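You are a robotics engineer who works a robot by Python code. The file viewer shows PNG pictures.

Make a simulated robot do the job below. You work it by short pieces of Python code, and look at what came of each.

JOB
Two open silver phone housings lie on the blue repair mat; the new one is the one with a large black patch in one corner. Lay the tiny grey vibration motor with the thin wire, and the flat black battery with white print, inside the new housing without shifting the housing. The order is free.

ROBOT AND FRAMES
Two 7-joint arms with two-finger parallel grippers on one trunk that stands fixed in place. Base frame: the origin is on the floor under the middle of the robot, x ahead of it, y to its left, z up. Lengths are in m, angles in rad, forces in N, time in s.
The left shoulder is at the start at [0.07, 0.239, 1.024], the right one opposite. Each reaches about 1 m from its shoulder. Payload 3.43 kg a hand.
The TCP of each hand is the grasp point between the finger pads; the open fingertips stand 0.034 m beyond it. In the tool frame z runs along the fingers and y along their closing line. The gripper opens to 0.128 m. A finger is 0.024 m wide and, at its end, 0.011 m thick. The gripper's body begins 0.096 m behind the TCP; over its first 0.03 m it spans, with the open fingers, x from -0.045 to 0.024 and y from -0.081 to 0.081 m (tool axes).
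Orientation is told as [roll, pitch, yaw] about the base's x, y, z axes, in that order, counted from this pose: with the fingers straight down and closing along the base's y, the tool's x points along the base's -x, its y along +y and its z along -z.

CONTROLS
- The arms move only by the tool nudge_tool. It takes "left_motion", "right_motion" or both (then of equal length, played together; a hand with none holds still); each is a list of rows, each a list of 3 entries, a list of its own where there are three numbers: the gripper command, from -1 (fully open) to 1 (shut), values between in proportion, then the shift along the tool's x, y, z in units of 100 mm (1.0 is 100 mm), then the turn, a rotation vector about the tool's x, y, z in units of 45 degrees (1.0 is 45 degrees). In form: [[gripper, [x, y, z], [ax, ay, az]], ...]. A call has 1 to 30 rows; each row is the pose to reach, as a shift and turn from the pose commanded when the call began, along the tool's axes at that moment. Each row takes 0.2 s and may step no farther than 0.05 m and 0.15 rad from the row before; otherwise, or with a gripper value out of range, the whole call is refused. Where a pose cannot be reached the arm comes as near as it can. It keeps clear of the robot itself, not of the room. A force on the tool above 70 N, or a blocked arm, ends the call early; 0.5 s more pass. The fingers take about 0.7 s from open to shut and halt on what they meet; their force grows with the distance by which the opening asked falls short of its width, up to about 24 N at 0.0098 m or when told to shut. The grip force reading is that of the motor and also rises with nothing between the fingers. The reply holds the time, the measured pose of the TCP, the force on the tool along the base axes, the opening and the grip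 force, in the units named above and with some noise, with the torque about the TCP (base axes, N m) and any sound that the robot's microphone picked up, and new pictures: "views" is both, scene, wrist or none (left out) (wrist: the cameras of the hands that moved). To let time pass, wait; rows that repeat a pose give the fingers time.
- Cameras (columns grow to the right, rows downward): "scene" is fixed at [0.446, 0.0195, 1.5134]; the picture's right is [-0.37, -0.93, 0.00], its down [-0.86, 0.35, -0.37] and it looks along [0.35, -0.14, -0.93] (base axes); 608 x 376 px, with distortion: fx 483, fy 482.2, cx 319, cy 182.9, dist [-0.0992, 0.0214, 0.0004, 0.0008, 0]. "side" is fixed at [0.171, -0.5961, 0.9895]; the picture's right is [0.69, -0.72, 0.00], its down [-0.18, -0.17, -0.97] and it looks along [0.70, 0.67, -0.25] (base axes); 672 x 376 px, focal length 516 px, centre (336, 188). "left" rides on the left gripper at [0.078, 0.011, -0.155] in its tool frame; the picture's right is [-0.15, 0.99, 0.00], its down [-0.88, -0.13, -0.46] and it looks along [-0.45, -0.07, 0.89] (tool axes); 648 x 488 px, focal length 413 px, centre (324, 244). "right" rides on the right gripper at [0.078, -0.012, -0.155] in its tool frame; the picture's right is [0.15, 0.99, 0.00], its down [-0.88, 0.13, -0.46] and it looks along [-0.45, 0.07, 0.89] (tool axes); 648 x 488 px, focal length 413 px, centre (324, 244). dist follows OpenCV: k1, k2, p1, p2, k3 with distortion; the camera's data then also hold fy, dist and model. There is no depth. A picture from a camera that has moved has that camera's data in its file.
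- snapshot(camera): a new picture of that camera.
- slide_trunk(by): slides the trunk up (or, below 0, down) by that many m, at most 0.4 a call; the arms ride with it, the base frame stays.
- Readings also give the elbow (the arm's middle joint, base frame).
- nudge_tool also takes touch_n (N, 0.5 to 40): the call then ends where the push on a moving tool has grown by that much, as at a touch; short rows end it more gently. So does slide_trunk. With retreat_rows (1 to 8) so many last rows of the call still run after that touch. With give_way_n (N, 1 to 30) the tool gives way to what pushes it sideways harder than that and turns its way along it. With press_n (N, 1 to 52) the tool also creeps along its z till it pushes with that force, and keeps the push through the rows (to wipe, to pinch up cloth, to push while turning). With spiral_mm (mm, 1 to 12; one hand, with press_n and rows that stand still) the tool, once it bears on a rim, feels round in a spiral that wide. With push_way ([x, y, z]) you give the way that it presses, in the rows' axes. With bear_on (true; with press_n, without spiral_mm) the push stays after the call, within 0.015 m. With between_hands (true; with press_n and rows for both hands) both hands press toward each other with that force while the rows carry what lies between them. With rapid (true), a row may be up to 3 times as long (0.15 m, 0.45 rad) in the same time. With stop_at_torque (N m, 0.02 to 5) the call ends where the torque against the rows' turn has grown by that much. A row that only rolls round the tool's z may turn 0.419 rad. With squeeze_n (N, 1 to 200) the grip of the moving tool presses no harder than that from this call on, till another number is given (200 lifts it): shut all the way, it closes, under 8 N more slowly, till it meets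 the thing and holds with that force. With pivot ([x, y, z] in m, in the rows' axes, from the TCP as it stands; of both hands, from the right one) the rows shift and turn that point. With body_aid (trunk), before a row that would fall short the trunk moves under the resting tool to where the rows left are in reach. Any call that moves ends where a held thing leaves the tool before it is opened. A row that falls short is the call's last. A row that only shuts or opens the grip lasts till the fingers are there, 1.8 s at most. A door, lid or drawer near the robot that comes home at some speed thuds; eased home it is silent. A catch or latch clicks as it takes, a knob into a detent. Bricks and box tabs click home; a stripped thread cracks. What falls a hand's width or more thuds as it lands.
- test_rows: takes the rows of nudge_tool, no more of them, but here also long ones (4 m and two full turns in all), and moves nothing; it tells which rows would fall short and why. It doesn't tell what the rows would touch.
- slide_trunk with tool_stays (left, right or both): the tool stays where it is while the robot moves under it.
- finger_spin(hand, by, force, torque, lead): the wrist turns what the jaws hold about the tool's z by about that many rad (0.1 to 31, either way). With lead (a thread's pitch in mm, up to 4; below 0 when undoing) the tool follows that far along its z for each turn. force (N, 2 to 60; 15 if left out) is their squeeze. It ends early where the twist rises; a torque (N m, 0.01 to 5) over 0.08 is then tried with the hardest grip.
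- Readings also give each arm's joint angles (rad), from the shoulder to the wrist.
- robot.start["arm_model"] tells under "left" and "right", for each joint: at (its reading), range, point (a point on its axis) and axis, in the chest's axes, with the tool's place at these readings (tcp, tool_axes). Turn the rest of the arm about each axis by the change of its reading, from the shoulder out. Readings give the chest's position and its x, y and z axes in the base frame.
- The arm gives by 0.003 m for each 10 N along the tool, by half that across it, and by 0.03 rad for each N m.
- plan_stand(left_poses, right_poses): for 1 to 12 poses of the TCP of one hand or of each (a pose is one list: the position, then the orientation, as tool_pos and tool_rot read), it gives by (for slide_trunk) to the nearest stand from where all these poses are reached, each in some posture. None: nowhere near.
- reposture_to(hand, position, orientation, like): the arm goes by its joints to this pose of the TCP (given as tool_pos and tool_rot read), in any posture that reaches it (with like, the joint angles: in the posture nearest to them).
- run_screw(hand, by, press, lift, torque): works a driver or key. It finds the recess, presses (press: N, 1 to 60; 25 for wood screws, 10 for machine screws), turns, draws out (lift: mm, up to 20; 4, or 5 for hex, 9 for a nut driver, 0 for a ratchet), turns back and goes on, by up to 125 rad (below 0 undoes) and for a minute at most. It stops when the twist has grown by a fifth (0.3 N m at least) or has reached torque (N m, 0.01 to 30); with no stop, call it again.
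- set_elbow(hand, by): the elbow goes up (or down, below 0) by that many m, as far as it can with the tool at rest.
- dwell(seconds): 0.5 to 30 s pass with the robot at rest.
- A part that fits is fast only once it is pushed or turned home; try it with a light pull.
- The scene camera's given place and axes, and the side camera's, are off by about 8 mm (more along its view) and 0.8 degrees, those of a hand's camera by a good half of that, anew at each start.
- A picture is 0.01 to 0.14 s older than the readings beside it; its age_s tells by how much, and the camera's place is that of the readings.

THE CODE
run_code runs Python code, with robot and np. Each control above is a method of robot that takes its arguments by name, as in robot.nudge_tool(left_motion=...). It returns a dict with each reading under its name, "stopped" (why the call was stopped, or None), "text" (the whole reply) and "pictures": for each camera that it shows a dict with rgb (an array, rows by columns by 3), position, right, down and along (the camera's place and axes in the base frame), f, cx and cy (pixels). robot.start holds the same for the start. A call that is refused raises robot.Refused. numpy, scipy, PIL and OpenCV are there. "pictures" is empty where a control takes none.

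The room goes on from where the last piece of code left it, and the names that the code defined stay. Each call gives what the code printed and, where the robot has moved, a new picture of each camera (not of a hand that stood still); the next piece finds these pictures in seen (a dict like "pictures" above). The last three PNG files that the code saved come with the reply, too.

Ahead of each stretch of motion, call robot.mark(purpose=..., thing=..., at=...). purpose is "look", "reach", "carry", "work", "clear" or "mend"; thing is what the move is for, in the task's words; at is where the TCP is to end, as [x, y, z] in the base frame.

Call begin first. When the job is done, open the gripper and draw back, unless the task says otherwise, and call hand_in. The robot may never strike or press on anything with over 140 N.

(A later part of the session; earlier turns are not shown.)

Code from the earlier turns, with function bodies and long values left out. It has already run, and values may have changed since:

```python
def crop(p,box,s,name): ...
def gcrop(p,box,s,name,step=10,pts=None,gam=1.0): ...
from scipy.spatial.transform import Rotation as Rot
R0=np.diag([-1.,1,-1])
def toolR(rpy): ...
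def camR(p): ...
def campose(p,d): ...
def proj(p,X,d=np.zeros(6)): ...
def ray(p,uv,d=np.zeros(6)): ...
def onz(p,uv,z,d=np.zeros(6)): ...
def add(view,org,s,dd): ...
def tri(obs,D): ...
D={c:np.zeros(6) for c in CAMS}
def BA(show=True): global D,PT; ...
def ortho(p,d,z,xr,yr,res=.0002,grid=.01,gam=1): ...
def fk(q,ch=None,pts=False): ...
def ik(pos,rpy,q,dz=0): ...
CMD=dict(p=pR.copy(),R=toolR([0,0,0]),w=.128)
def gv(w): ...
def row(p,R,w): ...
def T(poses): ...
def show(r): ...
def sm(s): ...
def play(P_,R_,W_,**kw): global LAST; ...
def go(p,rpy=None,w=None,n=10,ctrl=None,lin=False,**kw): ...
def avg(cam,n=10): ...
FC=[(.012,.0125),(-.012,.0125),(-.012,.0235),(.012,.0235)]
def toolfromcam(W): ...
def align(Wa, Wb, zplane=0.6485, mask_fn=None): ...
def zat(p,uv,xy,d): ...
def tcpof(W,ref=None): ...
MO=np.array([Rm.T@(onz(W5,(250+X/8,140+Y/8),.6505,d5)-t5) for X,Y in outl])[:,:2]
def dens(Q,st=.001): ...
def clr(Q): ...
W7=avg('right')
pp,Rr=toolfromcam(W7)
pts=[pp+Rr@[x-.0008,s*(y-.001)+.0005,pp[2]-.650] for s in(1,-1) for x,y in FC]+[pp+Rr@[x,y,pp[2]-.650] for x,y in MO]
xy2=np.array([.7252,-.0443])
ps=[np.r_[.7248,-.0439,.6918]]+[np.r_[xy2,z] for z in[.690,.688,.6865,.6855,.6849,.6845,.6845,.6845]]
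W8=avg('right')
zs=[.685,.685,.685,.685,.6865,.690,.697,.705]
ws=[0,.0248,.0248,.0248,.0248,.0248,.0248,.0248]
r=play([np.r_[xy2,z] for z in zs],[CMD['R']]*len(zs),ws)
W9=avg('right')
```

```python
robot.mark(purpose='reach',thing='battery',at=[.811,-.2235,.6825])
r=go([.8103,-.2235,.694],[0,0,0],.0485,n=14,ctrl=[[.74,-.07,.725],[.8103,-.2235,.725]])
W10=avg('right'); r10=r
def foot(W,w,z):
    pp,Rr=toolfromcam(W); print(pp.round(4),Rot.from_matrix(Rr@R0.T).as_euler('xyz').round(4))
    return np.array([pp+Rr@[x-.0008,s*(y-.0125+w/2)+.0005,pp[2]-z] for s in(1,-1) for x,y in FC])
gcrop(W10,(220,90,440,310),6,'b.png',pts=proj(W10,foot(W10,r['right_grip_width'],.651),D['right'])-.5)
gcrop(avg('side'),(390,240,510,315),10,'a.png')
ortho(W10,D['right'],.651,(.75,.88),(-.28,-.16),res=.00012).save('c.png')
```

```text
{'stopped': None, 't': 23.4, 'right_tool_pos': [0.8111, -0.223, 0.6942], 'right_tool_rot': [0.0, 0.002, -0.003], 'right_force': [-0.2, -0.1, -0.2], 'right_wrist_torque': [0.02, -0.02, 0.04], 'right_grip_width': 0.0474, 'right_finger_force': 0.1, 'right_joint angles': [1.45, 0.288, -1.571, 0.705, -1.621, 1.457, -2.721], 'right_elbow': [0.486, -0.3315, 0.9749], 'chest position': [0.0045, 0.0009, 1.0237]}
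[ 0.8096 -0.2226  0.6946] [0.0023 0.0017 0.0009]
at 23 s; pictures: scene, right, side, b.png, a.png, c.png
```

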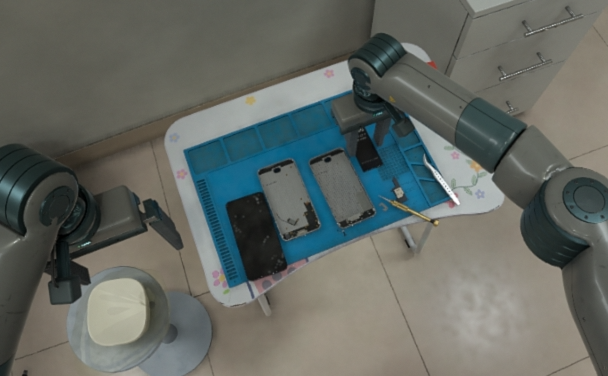

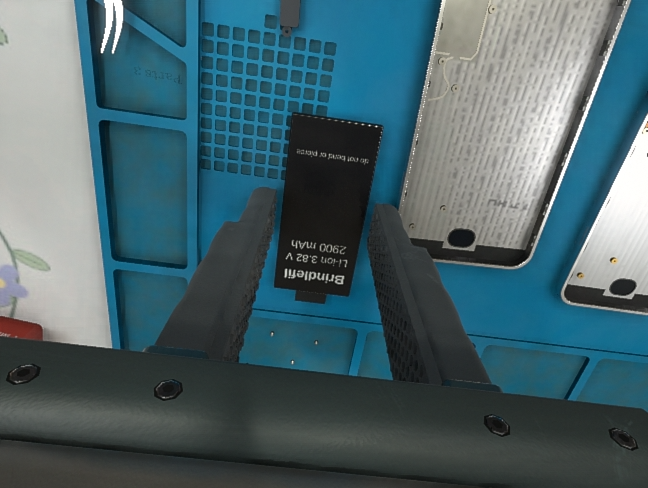

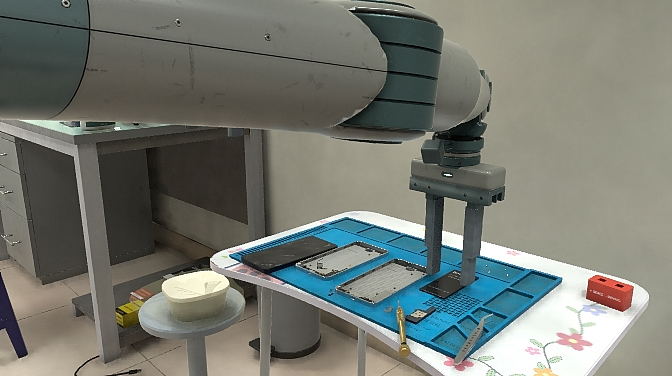

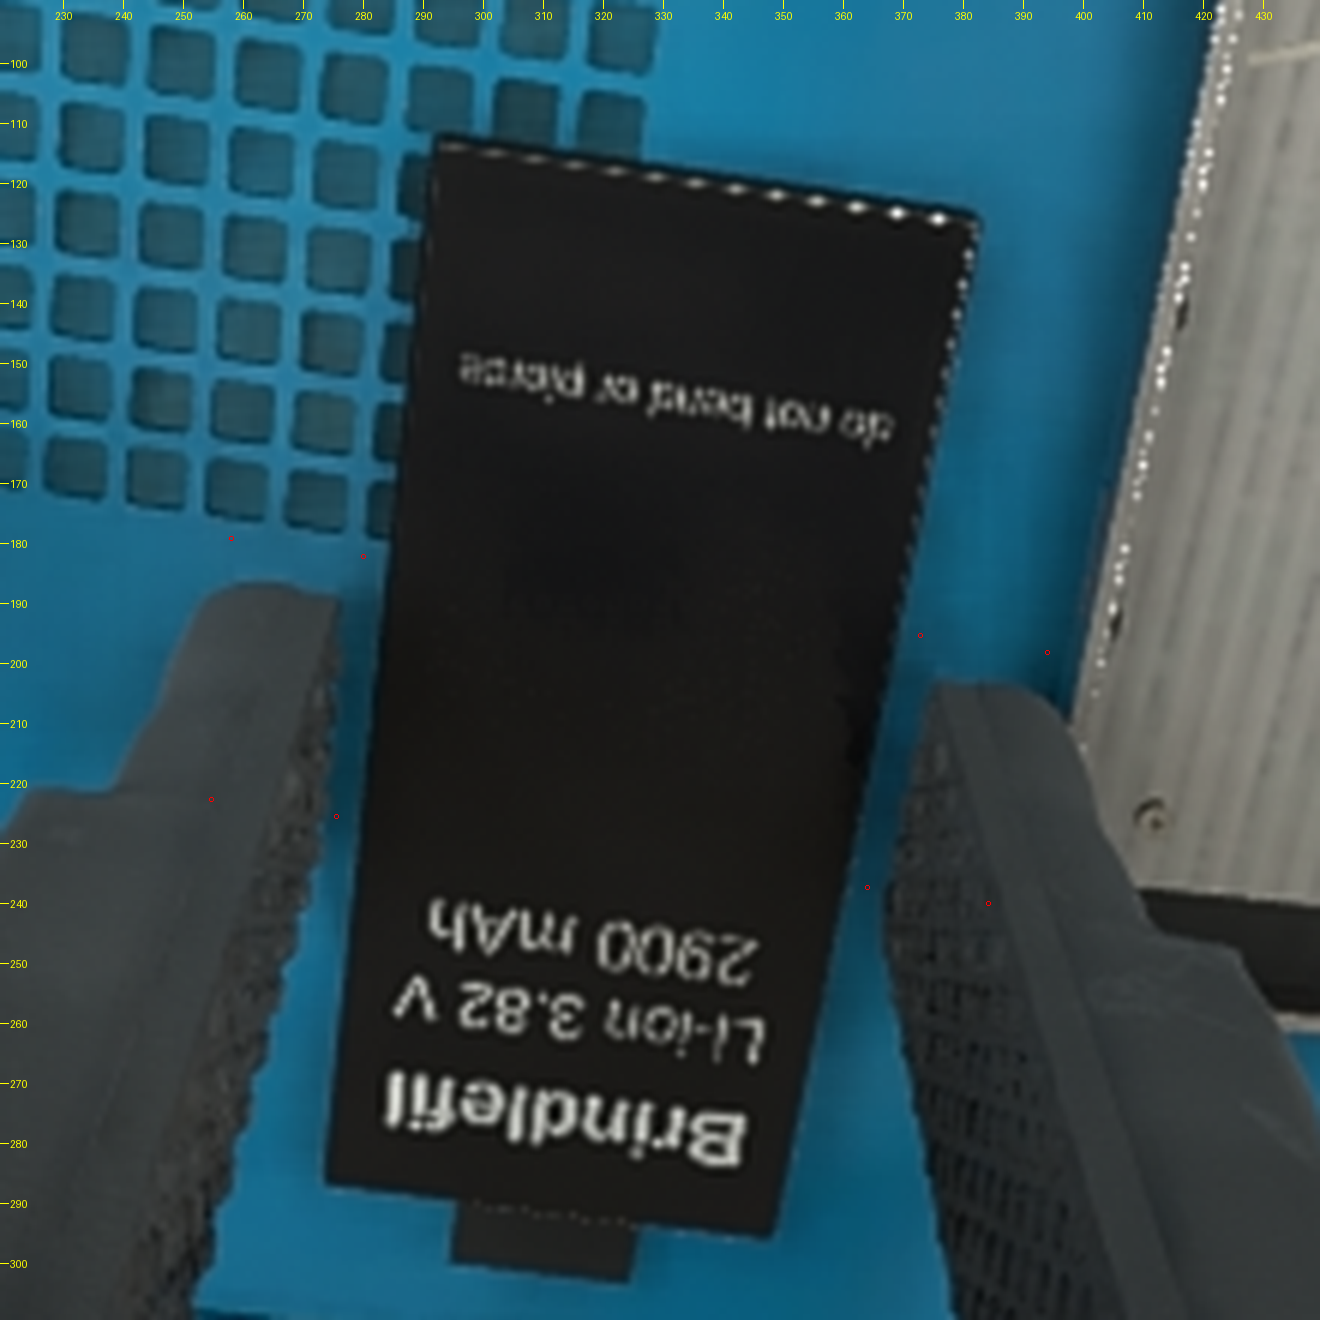

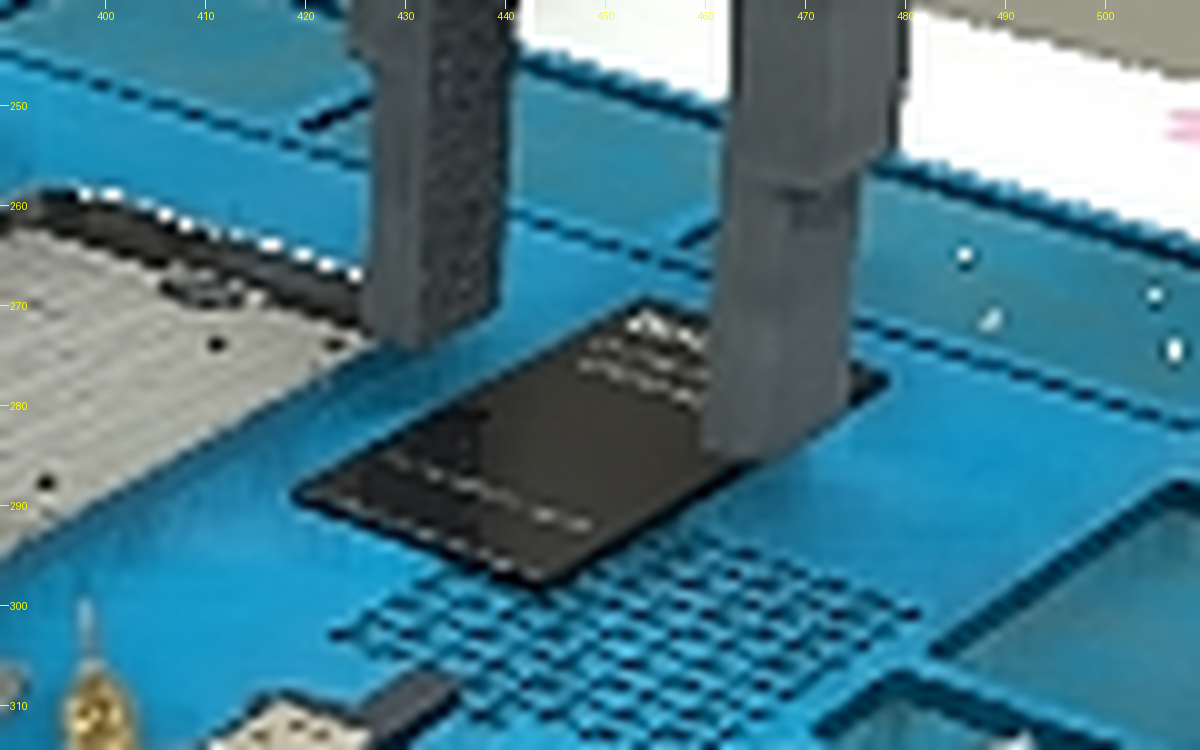

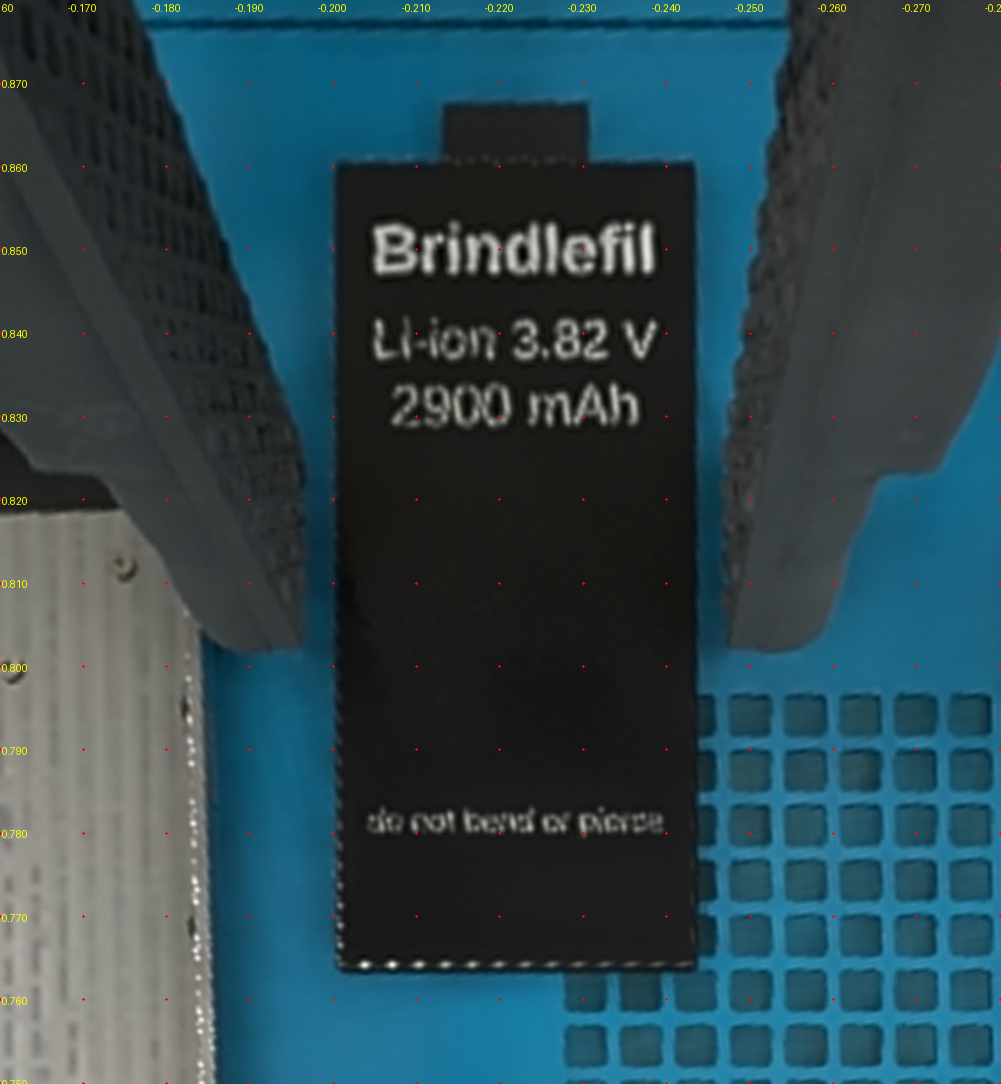

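```python
xy3=np.array([.8108,-.2235])
ps=[np.r_[xy3,z] for z in[.692,.689,.686,.6843,.6832,.6826,.6822,.6822,.6822,.6822]]
r=play(ps,[CMD['R']]*len(ps),[CMD['w']]*len(ps),touch_n=6)
W11=avg('right')
gcrop(W11,(220,90,440,310),6,'b.png',pts=proj(W11,foot(W11,r['right_grip_width'],.648),D['right'])-.5)
gcrop(avg('side'),(390,240,510,315),10,'a.png')
```

```text
{'stopped': None, 't': 25.5, 'right_tool_pos': [0.8114, -0.2237, 0.6828], 'right_tool_rot': [0.0, 0.002, -0.003], 'right_force': [-0.4, 0.1, 0.5], 'right_mean force': [-0.57, 0.03, 0.54], 'right_wrist_torque': [0.05, -0.04, -0.02], 'right_grip_width': 0.0474, 'right_finger_force': 0.0, 'right_joint angles': [1.436, 0.274, -1.571, 0.672, -1.623, 1.443, -2.738], 'right_elbow': [0.4879, -0.3255, 0.9657], 'chest position': [0.0043, 0.001, 1.0237]}
[ 0.811  -0.2213  0.6844] [ 0.003   0.002  -0.0023]
at 26 s; pictures: scene, right, side, b.png, a.png
```

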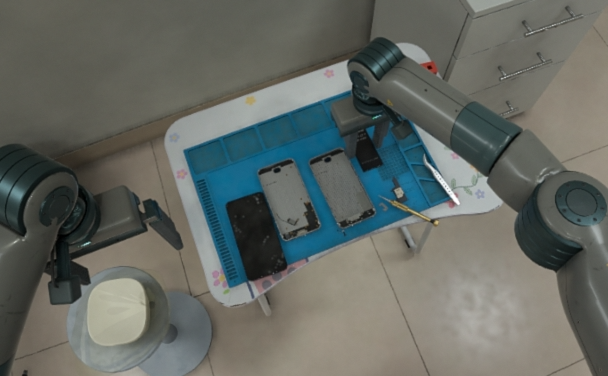

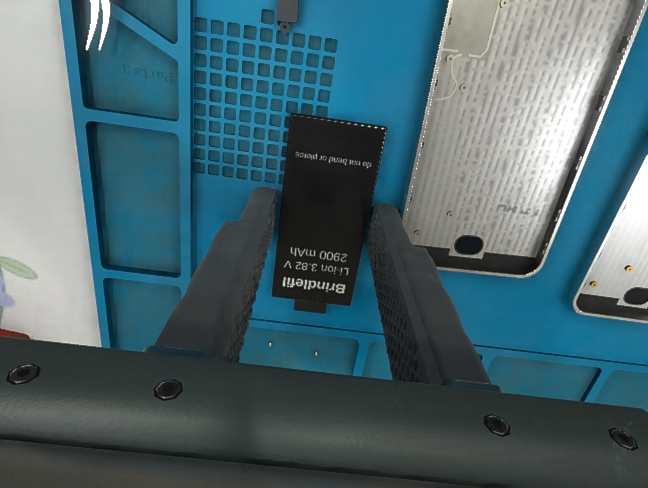

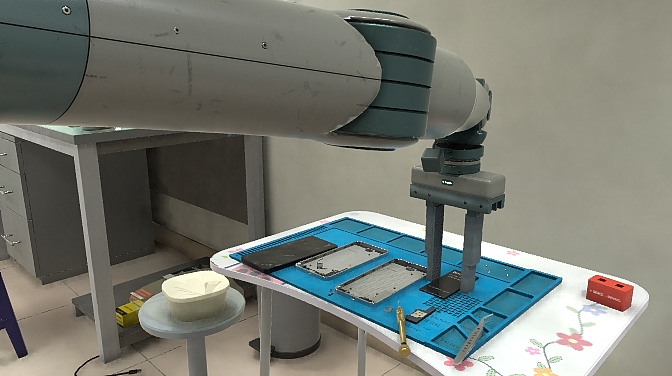

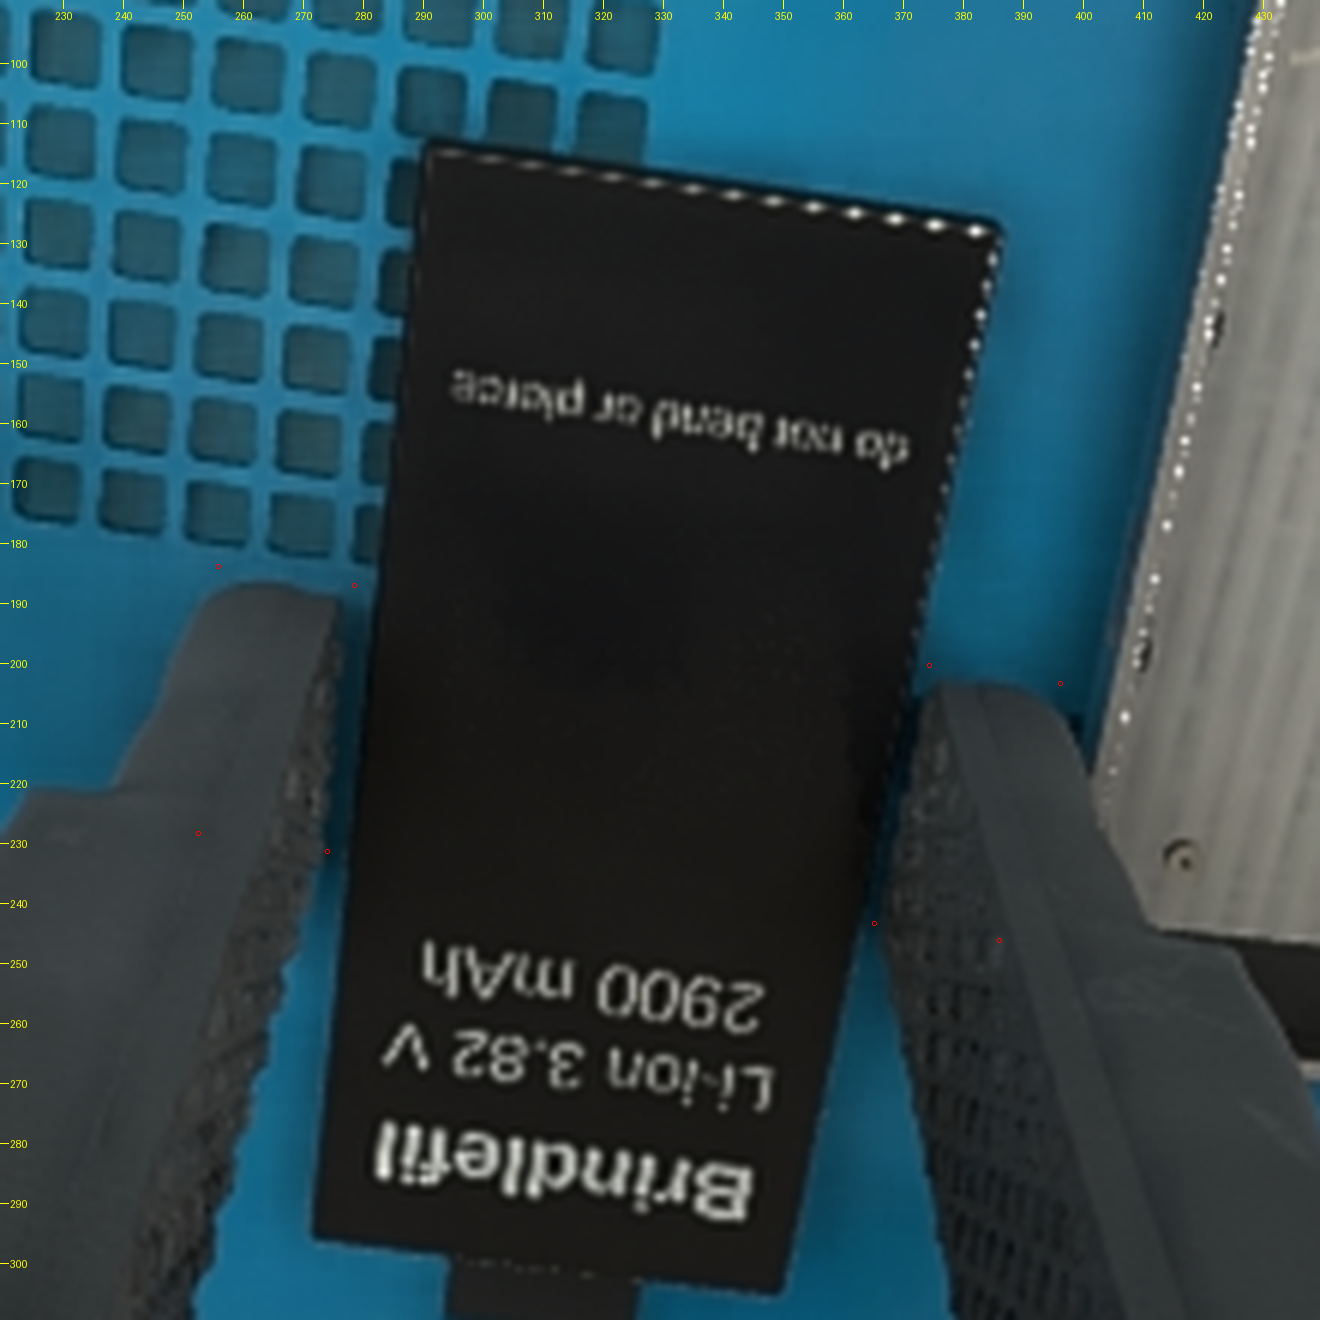

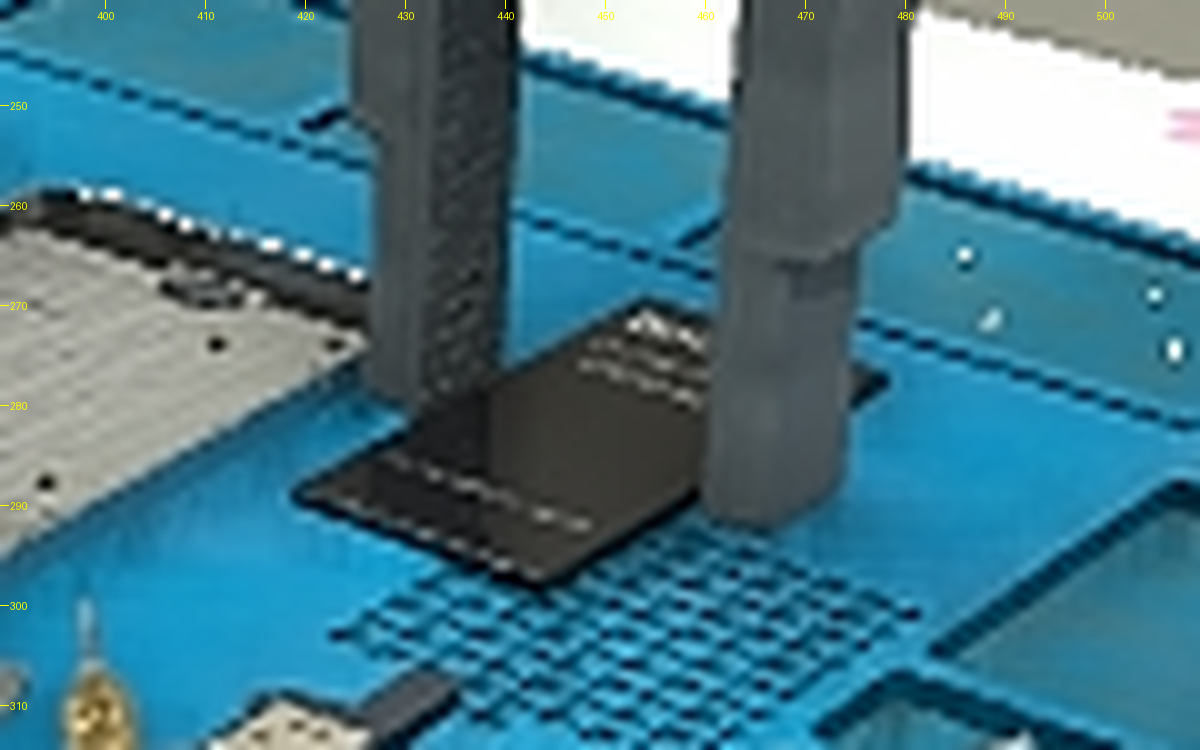

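```python
r=play([np.r_[xy3,.6823]]*2,[CMD['R']]*2,[0,0],squeeze_n=7.5)
W12=avg('right')
gcrop(W12,(220,100,440,320),6,'b.png')
gcrop(avg('side'),(390,240,510,315),10,'a.png')
```

```text
{'stopped': None, 't': 27.1, 'right_tool_pos': [0.811, -0.2236, 0.6828], 'right_tool_rot': [0.0, 0.002, -0.003], 'right_force': [0.5, 0.4, 1.4], 'right_wrist_torque': [0.03, 0.0, 0.0], 'right_grip_width': 0.0436, 'right_finger_force': 6.2, 'right_joint angles': [1.436, 0.276, -1.573, 0.677, -1.623, 1.443, -2.735], 'right_elbow': [0.4876, -0.3225, 0.9666], 'chest position': [0.0045, 0.001, 1.0237]}
at 27 s; pictures: scene, right, side, b.png, a.png
```

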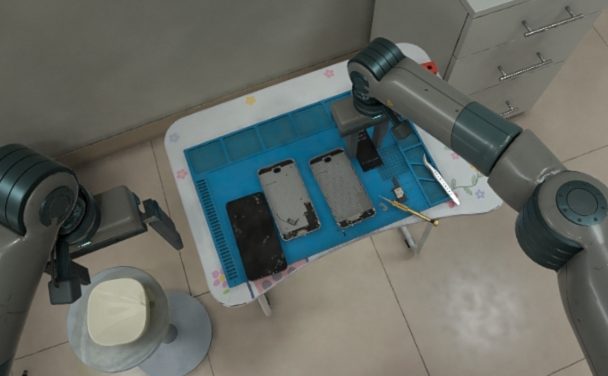

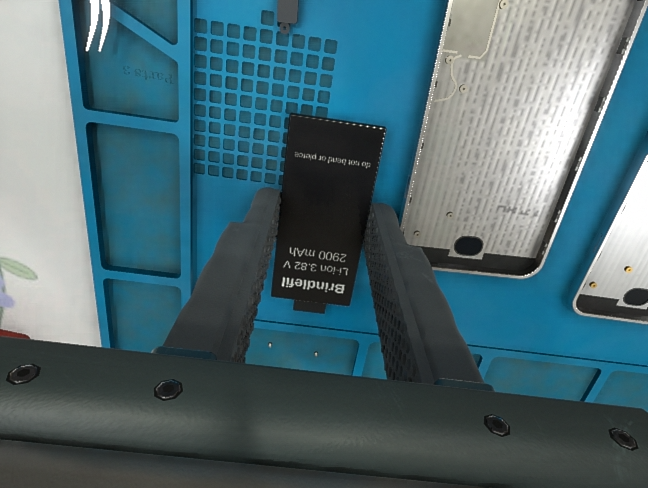

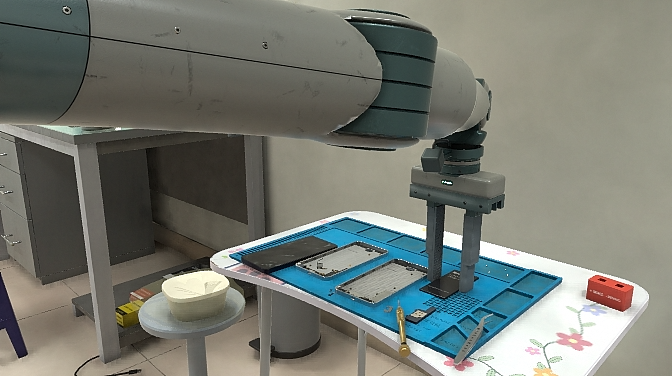

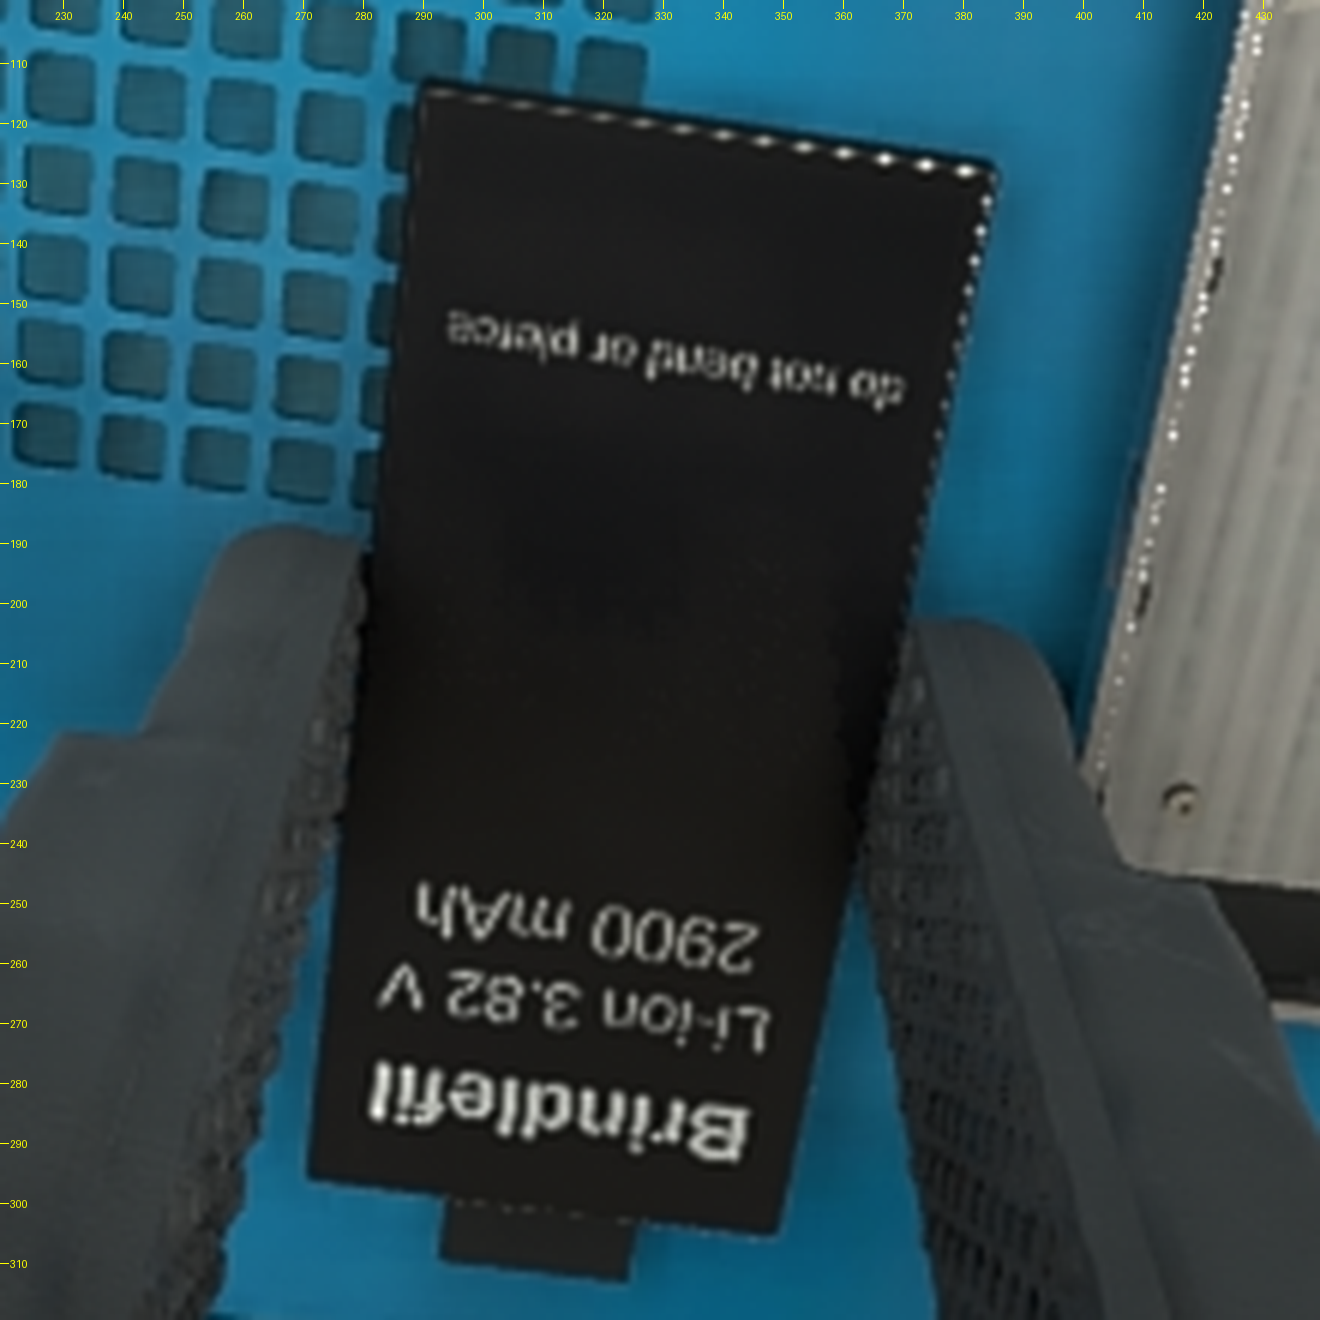

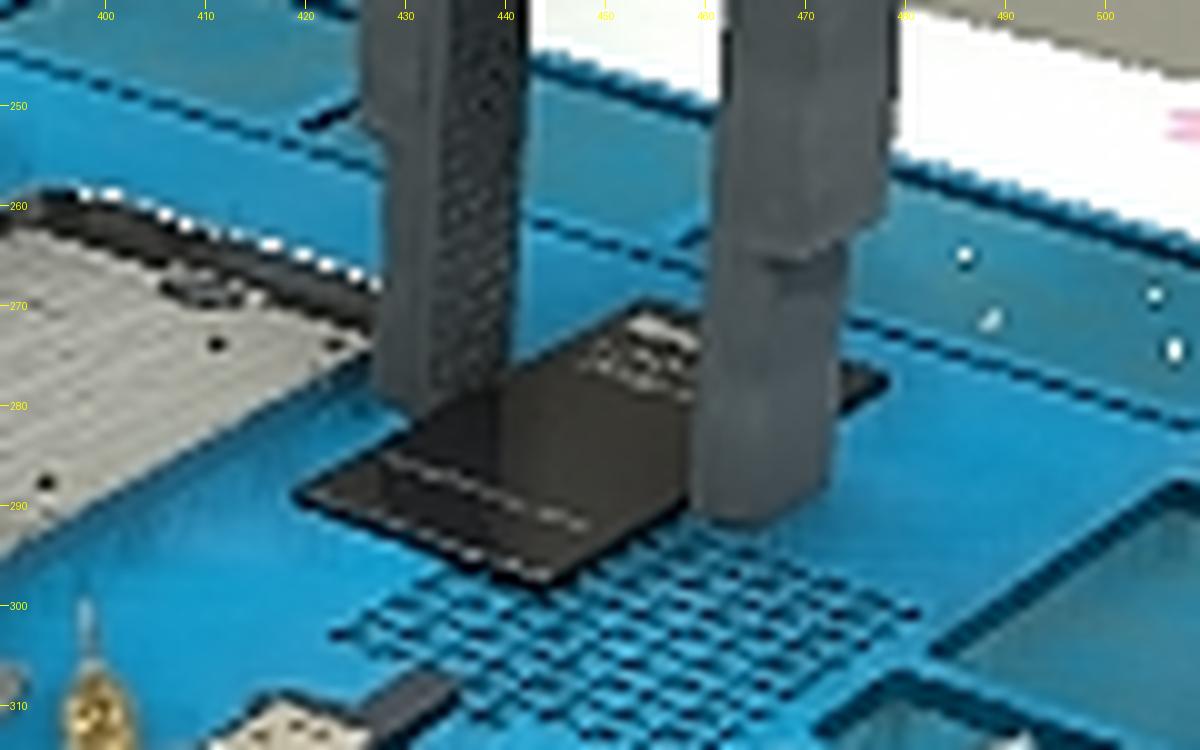

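```python
robot.mark(purpose='carry',thing='battery',at=[.782,-.047,.6845])
r=go([.8100,-.2235,.700],n=6)
W13=avg('right')
gcrop(W13,(220,100,440,320),6,'b.png')
gcrop(avg('side'),(390,240,510,315),10,'a.png')
T([[.80,-.16,.708,0,0,0],[.787,-.08,.705,0,0,0],[.782,-.047,.694,0,0,0],[.782,-.047,.684,0,0,0],[.782,-.047,.72,0,0,0]])
```

```text
{'stopped': None, 't': 28.6, 'right_tool_pos': [0.8094, -0.2232, 0.6982], 'right_tool_rot': [0.0, 0.002, -0.003], 'right_force': [0.1, 0.1, -0.4], 'right_wrist_torque': [-0.04, 0.01, -0.04], 'right_grip_width': 0.0436, 'right_finger_force': 6.5, 'right_joint angles': [1.457, 0.291, -1.569, 0.714, -1.62, 1.466, -2.714], 'right_elbow': [0.4875, -0.3329, 0.9759], 'chest position': [0.0045, 0.0009, 1.0237]}
every row is in reach
at 29 s; pictures: scene, right, side, b.png, a.png
```

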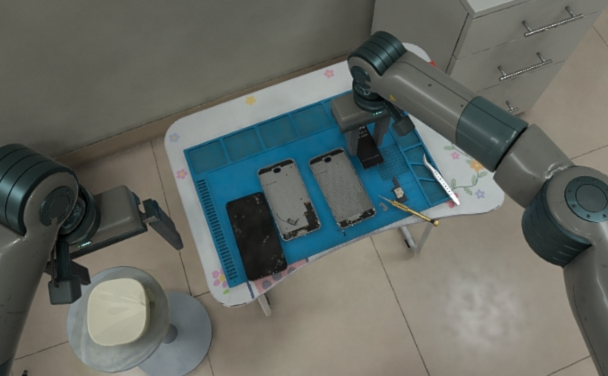

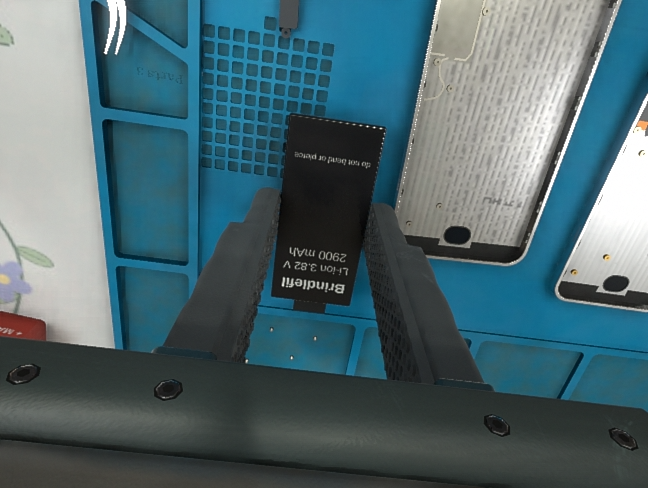

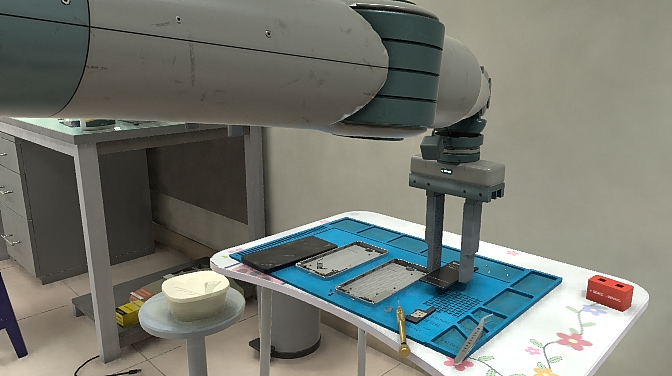

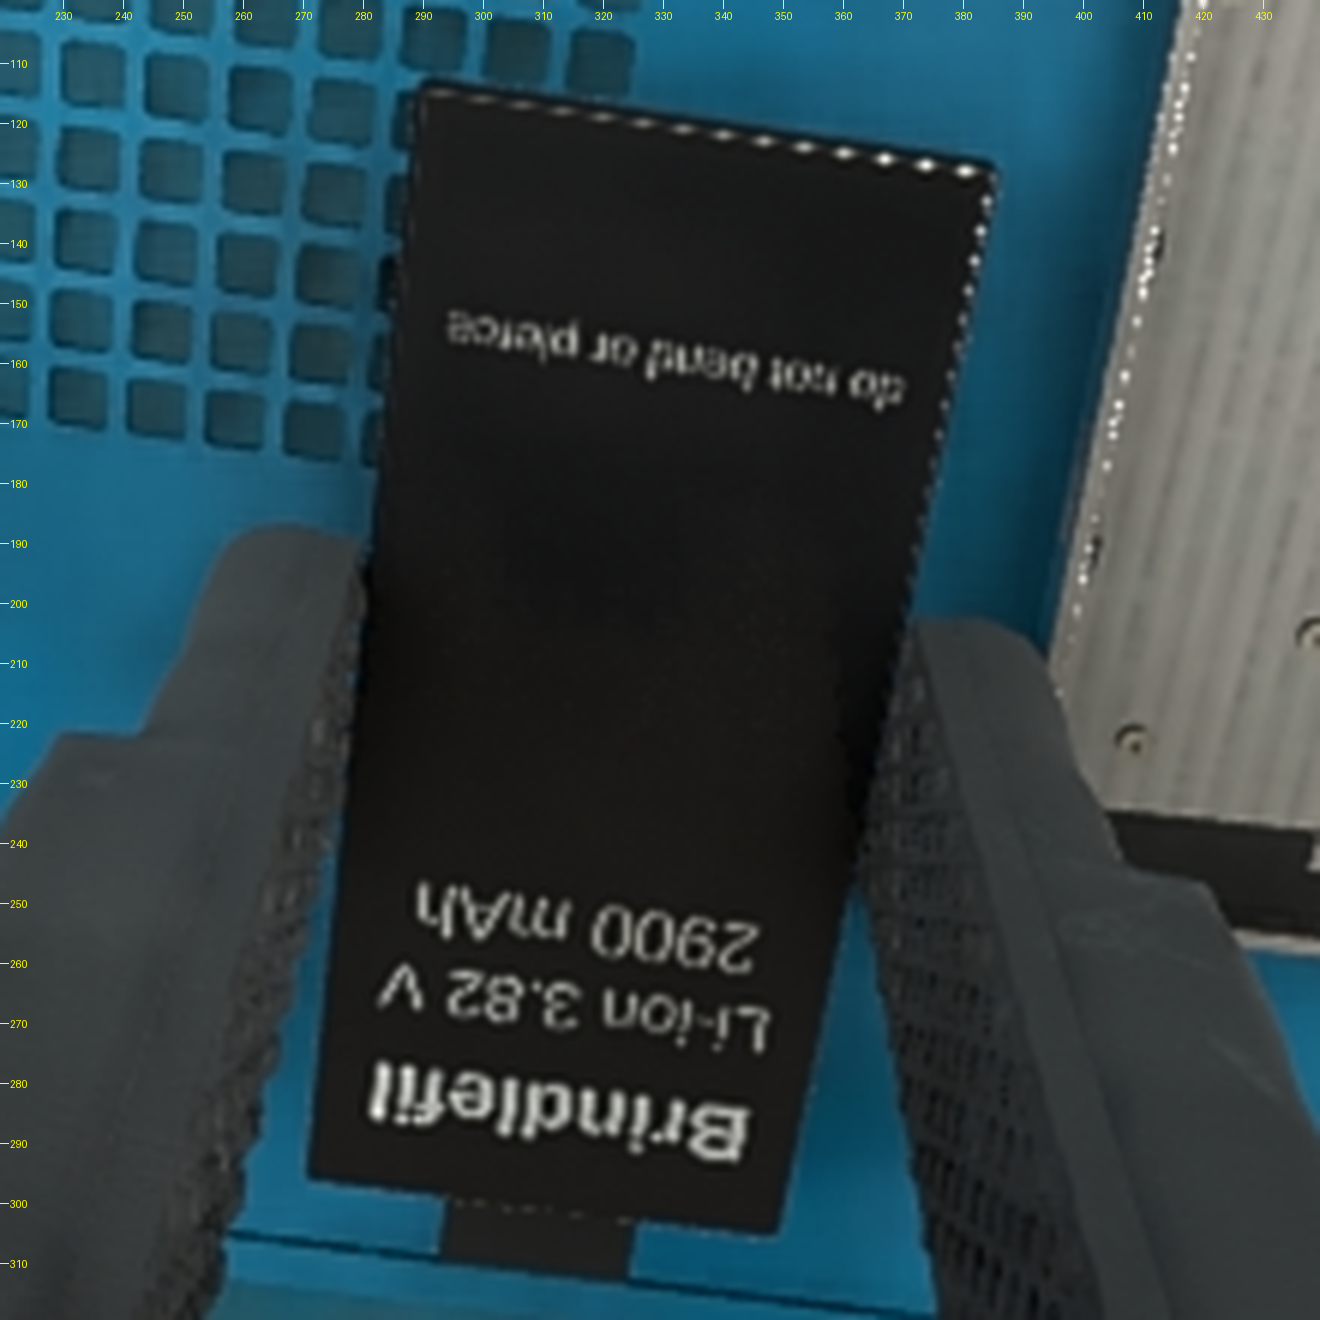

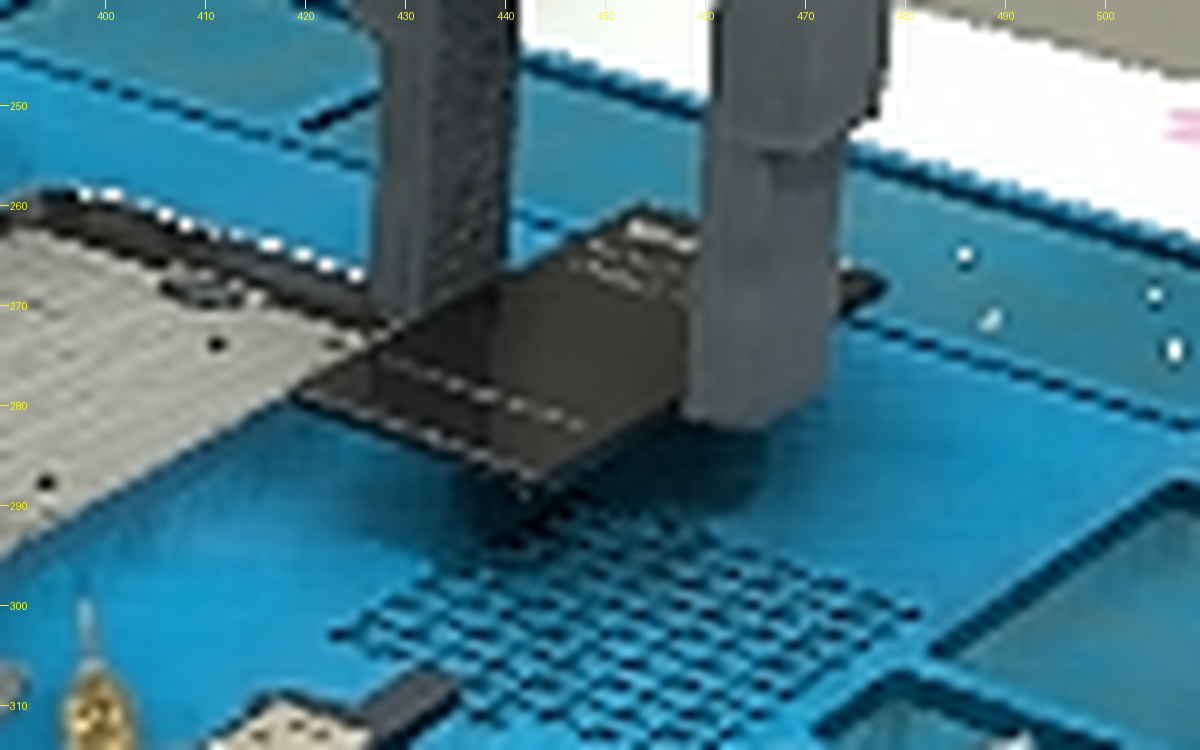

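```python
r=go([.782,-.0478,.694],[0,0,-.007],n=14,ctrl=[[.806,-.195,.714],[.782,-.0478,.714]])
W14=avg('right'); r14=r
p12,R12=toolfromcam(W12)
# battery corners in the tool frame (top face 31.7 mm beyond the TCP)
def intool(W,uv,zt):
    pp,Rr=toolfromcam(W); c,v=ray(W,uv,D['right']); c=Rr.T@(c-pp); v=Rr.T@v; return c+v*(zt-c[2])/v[2]
BC=np.array([intool(W12,(220+X/6,100+Y/6),.032) for X,Y in[(416,86),(1000,172),(777,1236),(307,1178),(628,1281),(439,1260)]]); print((BC*1000).round(1))
pp,Rr=toolfromcam(W14)
pts=np.r_[foot(W14,.0436,.6545),[pp+Rr@[b[0],b[1],pp[2]-.652] for b in BC]]
gcrop(W14,(210,60,450,340),5,'b.png',pts=proj(W14,pts,D['right'])-.5)
gcrop(avg('side'),(285,225,405,300),10,'a.png')
ortho(W14,D['right'],.6545,(.70,.86),(-.10,.01),res=.00012).save('c.png')
print(pts.round(4))
```

```text
{'stopped': None, 't': 31.9, 'right_tool_pos': [0.7832, -0.0461, 0.6947], 'right_tool_rot': [-0.002, 0.005, -0.009], 'right_force': [0.9, -1.7, -1.0], 'right_wrist_torque': [0.01, 0.02, -0.02], 'right_grip_width': 0.0436, 'right_finger_force': 5.8, 'right_joint angles': [1.452, 0.056, -1.585, 0.73, -1.637, 1.466, -2.456], 'right_elbow': [0.4962, -0.2283, 0.9718], 'chest position': [0.0045, 0.0015, 1.0237]}
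[[ 46.9 -21.7  32. ]
 [ 47.   21.8  32. ]
 [-49.4  21.8  32. ]
 [-49.4 -21.3  32. ]
 [-56.4   9.1  32. ]
 [-56.6  -8.5  32. ]]
[ 0.7821 -0.0465  0.6953] [-0.0007  0.0029 -0.0063]
[[ 0.7709 -0.0242  0.6545]
 [ 0.7949 -0.0243  0.6544]
 [ 0.795  -0.0133  0.6544]
 [ 0.771  -0.0132  0.6545]
 [ 0.7707 -0.0678  0.6545]
 [ 0.7947 -0.0679  0.6545]
 [ 0.7946 -0.0789  0.6545]
 [ 0.7706 -0.0788  0.6546]
 [ 0.735  -0.0679  0.6522]
 [ 0.7351 -0.0244  0.6521]
 [ 0.8315 -0.025   0.6518]
 [ 0.8313 -0.0681  0.6519]
 [ 0.8384 -0.0378  0.6518]
 [ 0.8386 -0.0553  0.6518]]
at 32 s; pictures: scene, right, side, b.png, a.png, c.png
```

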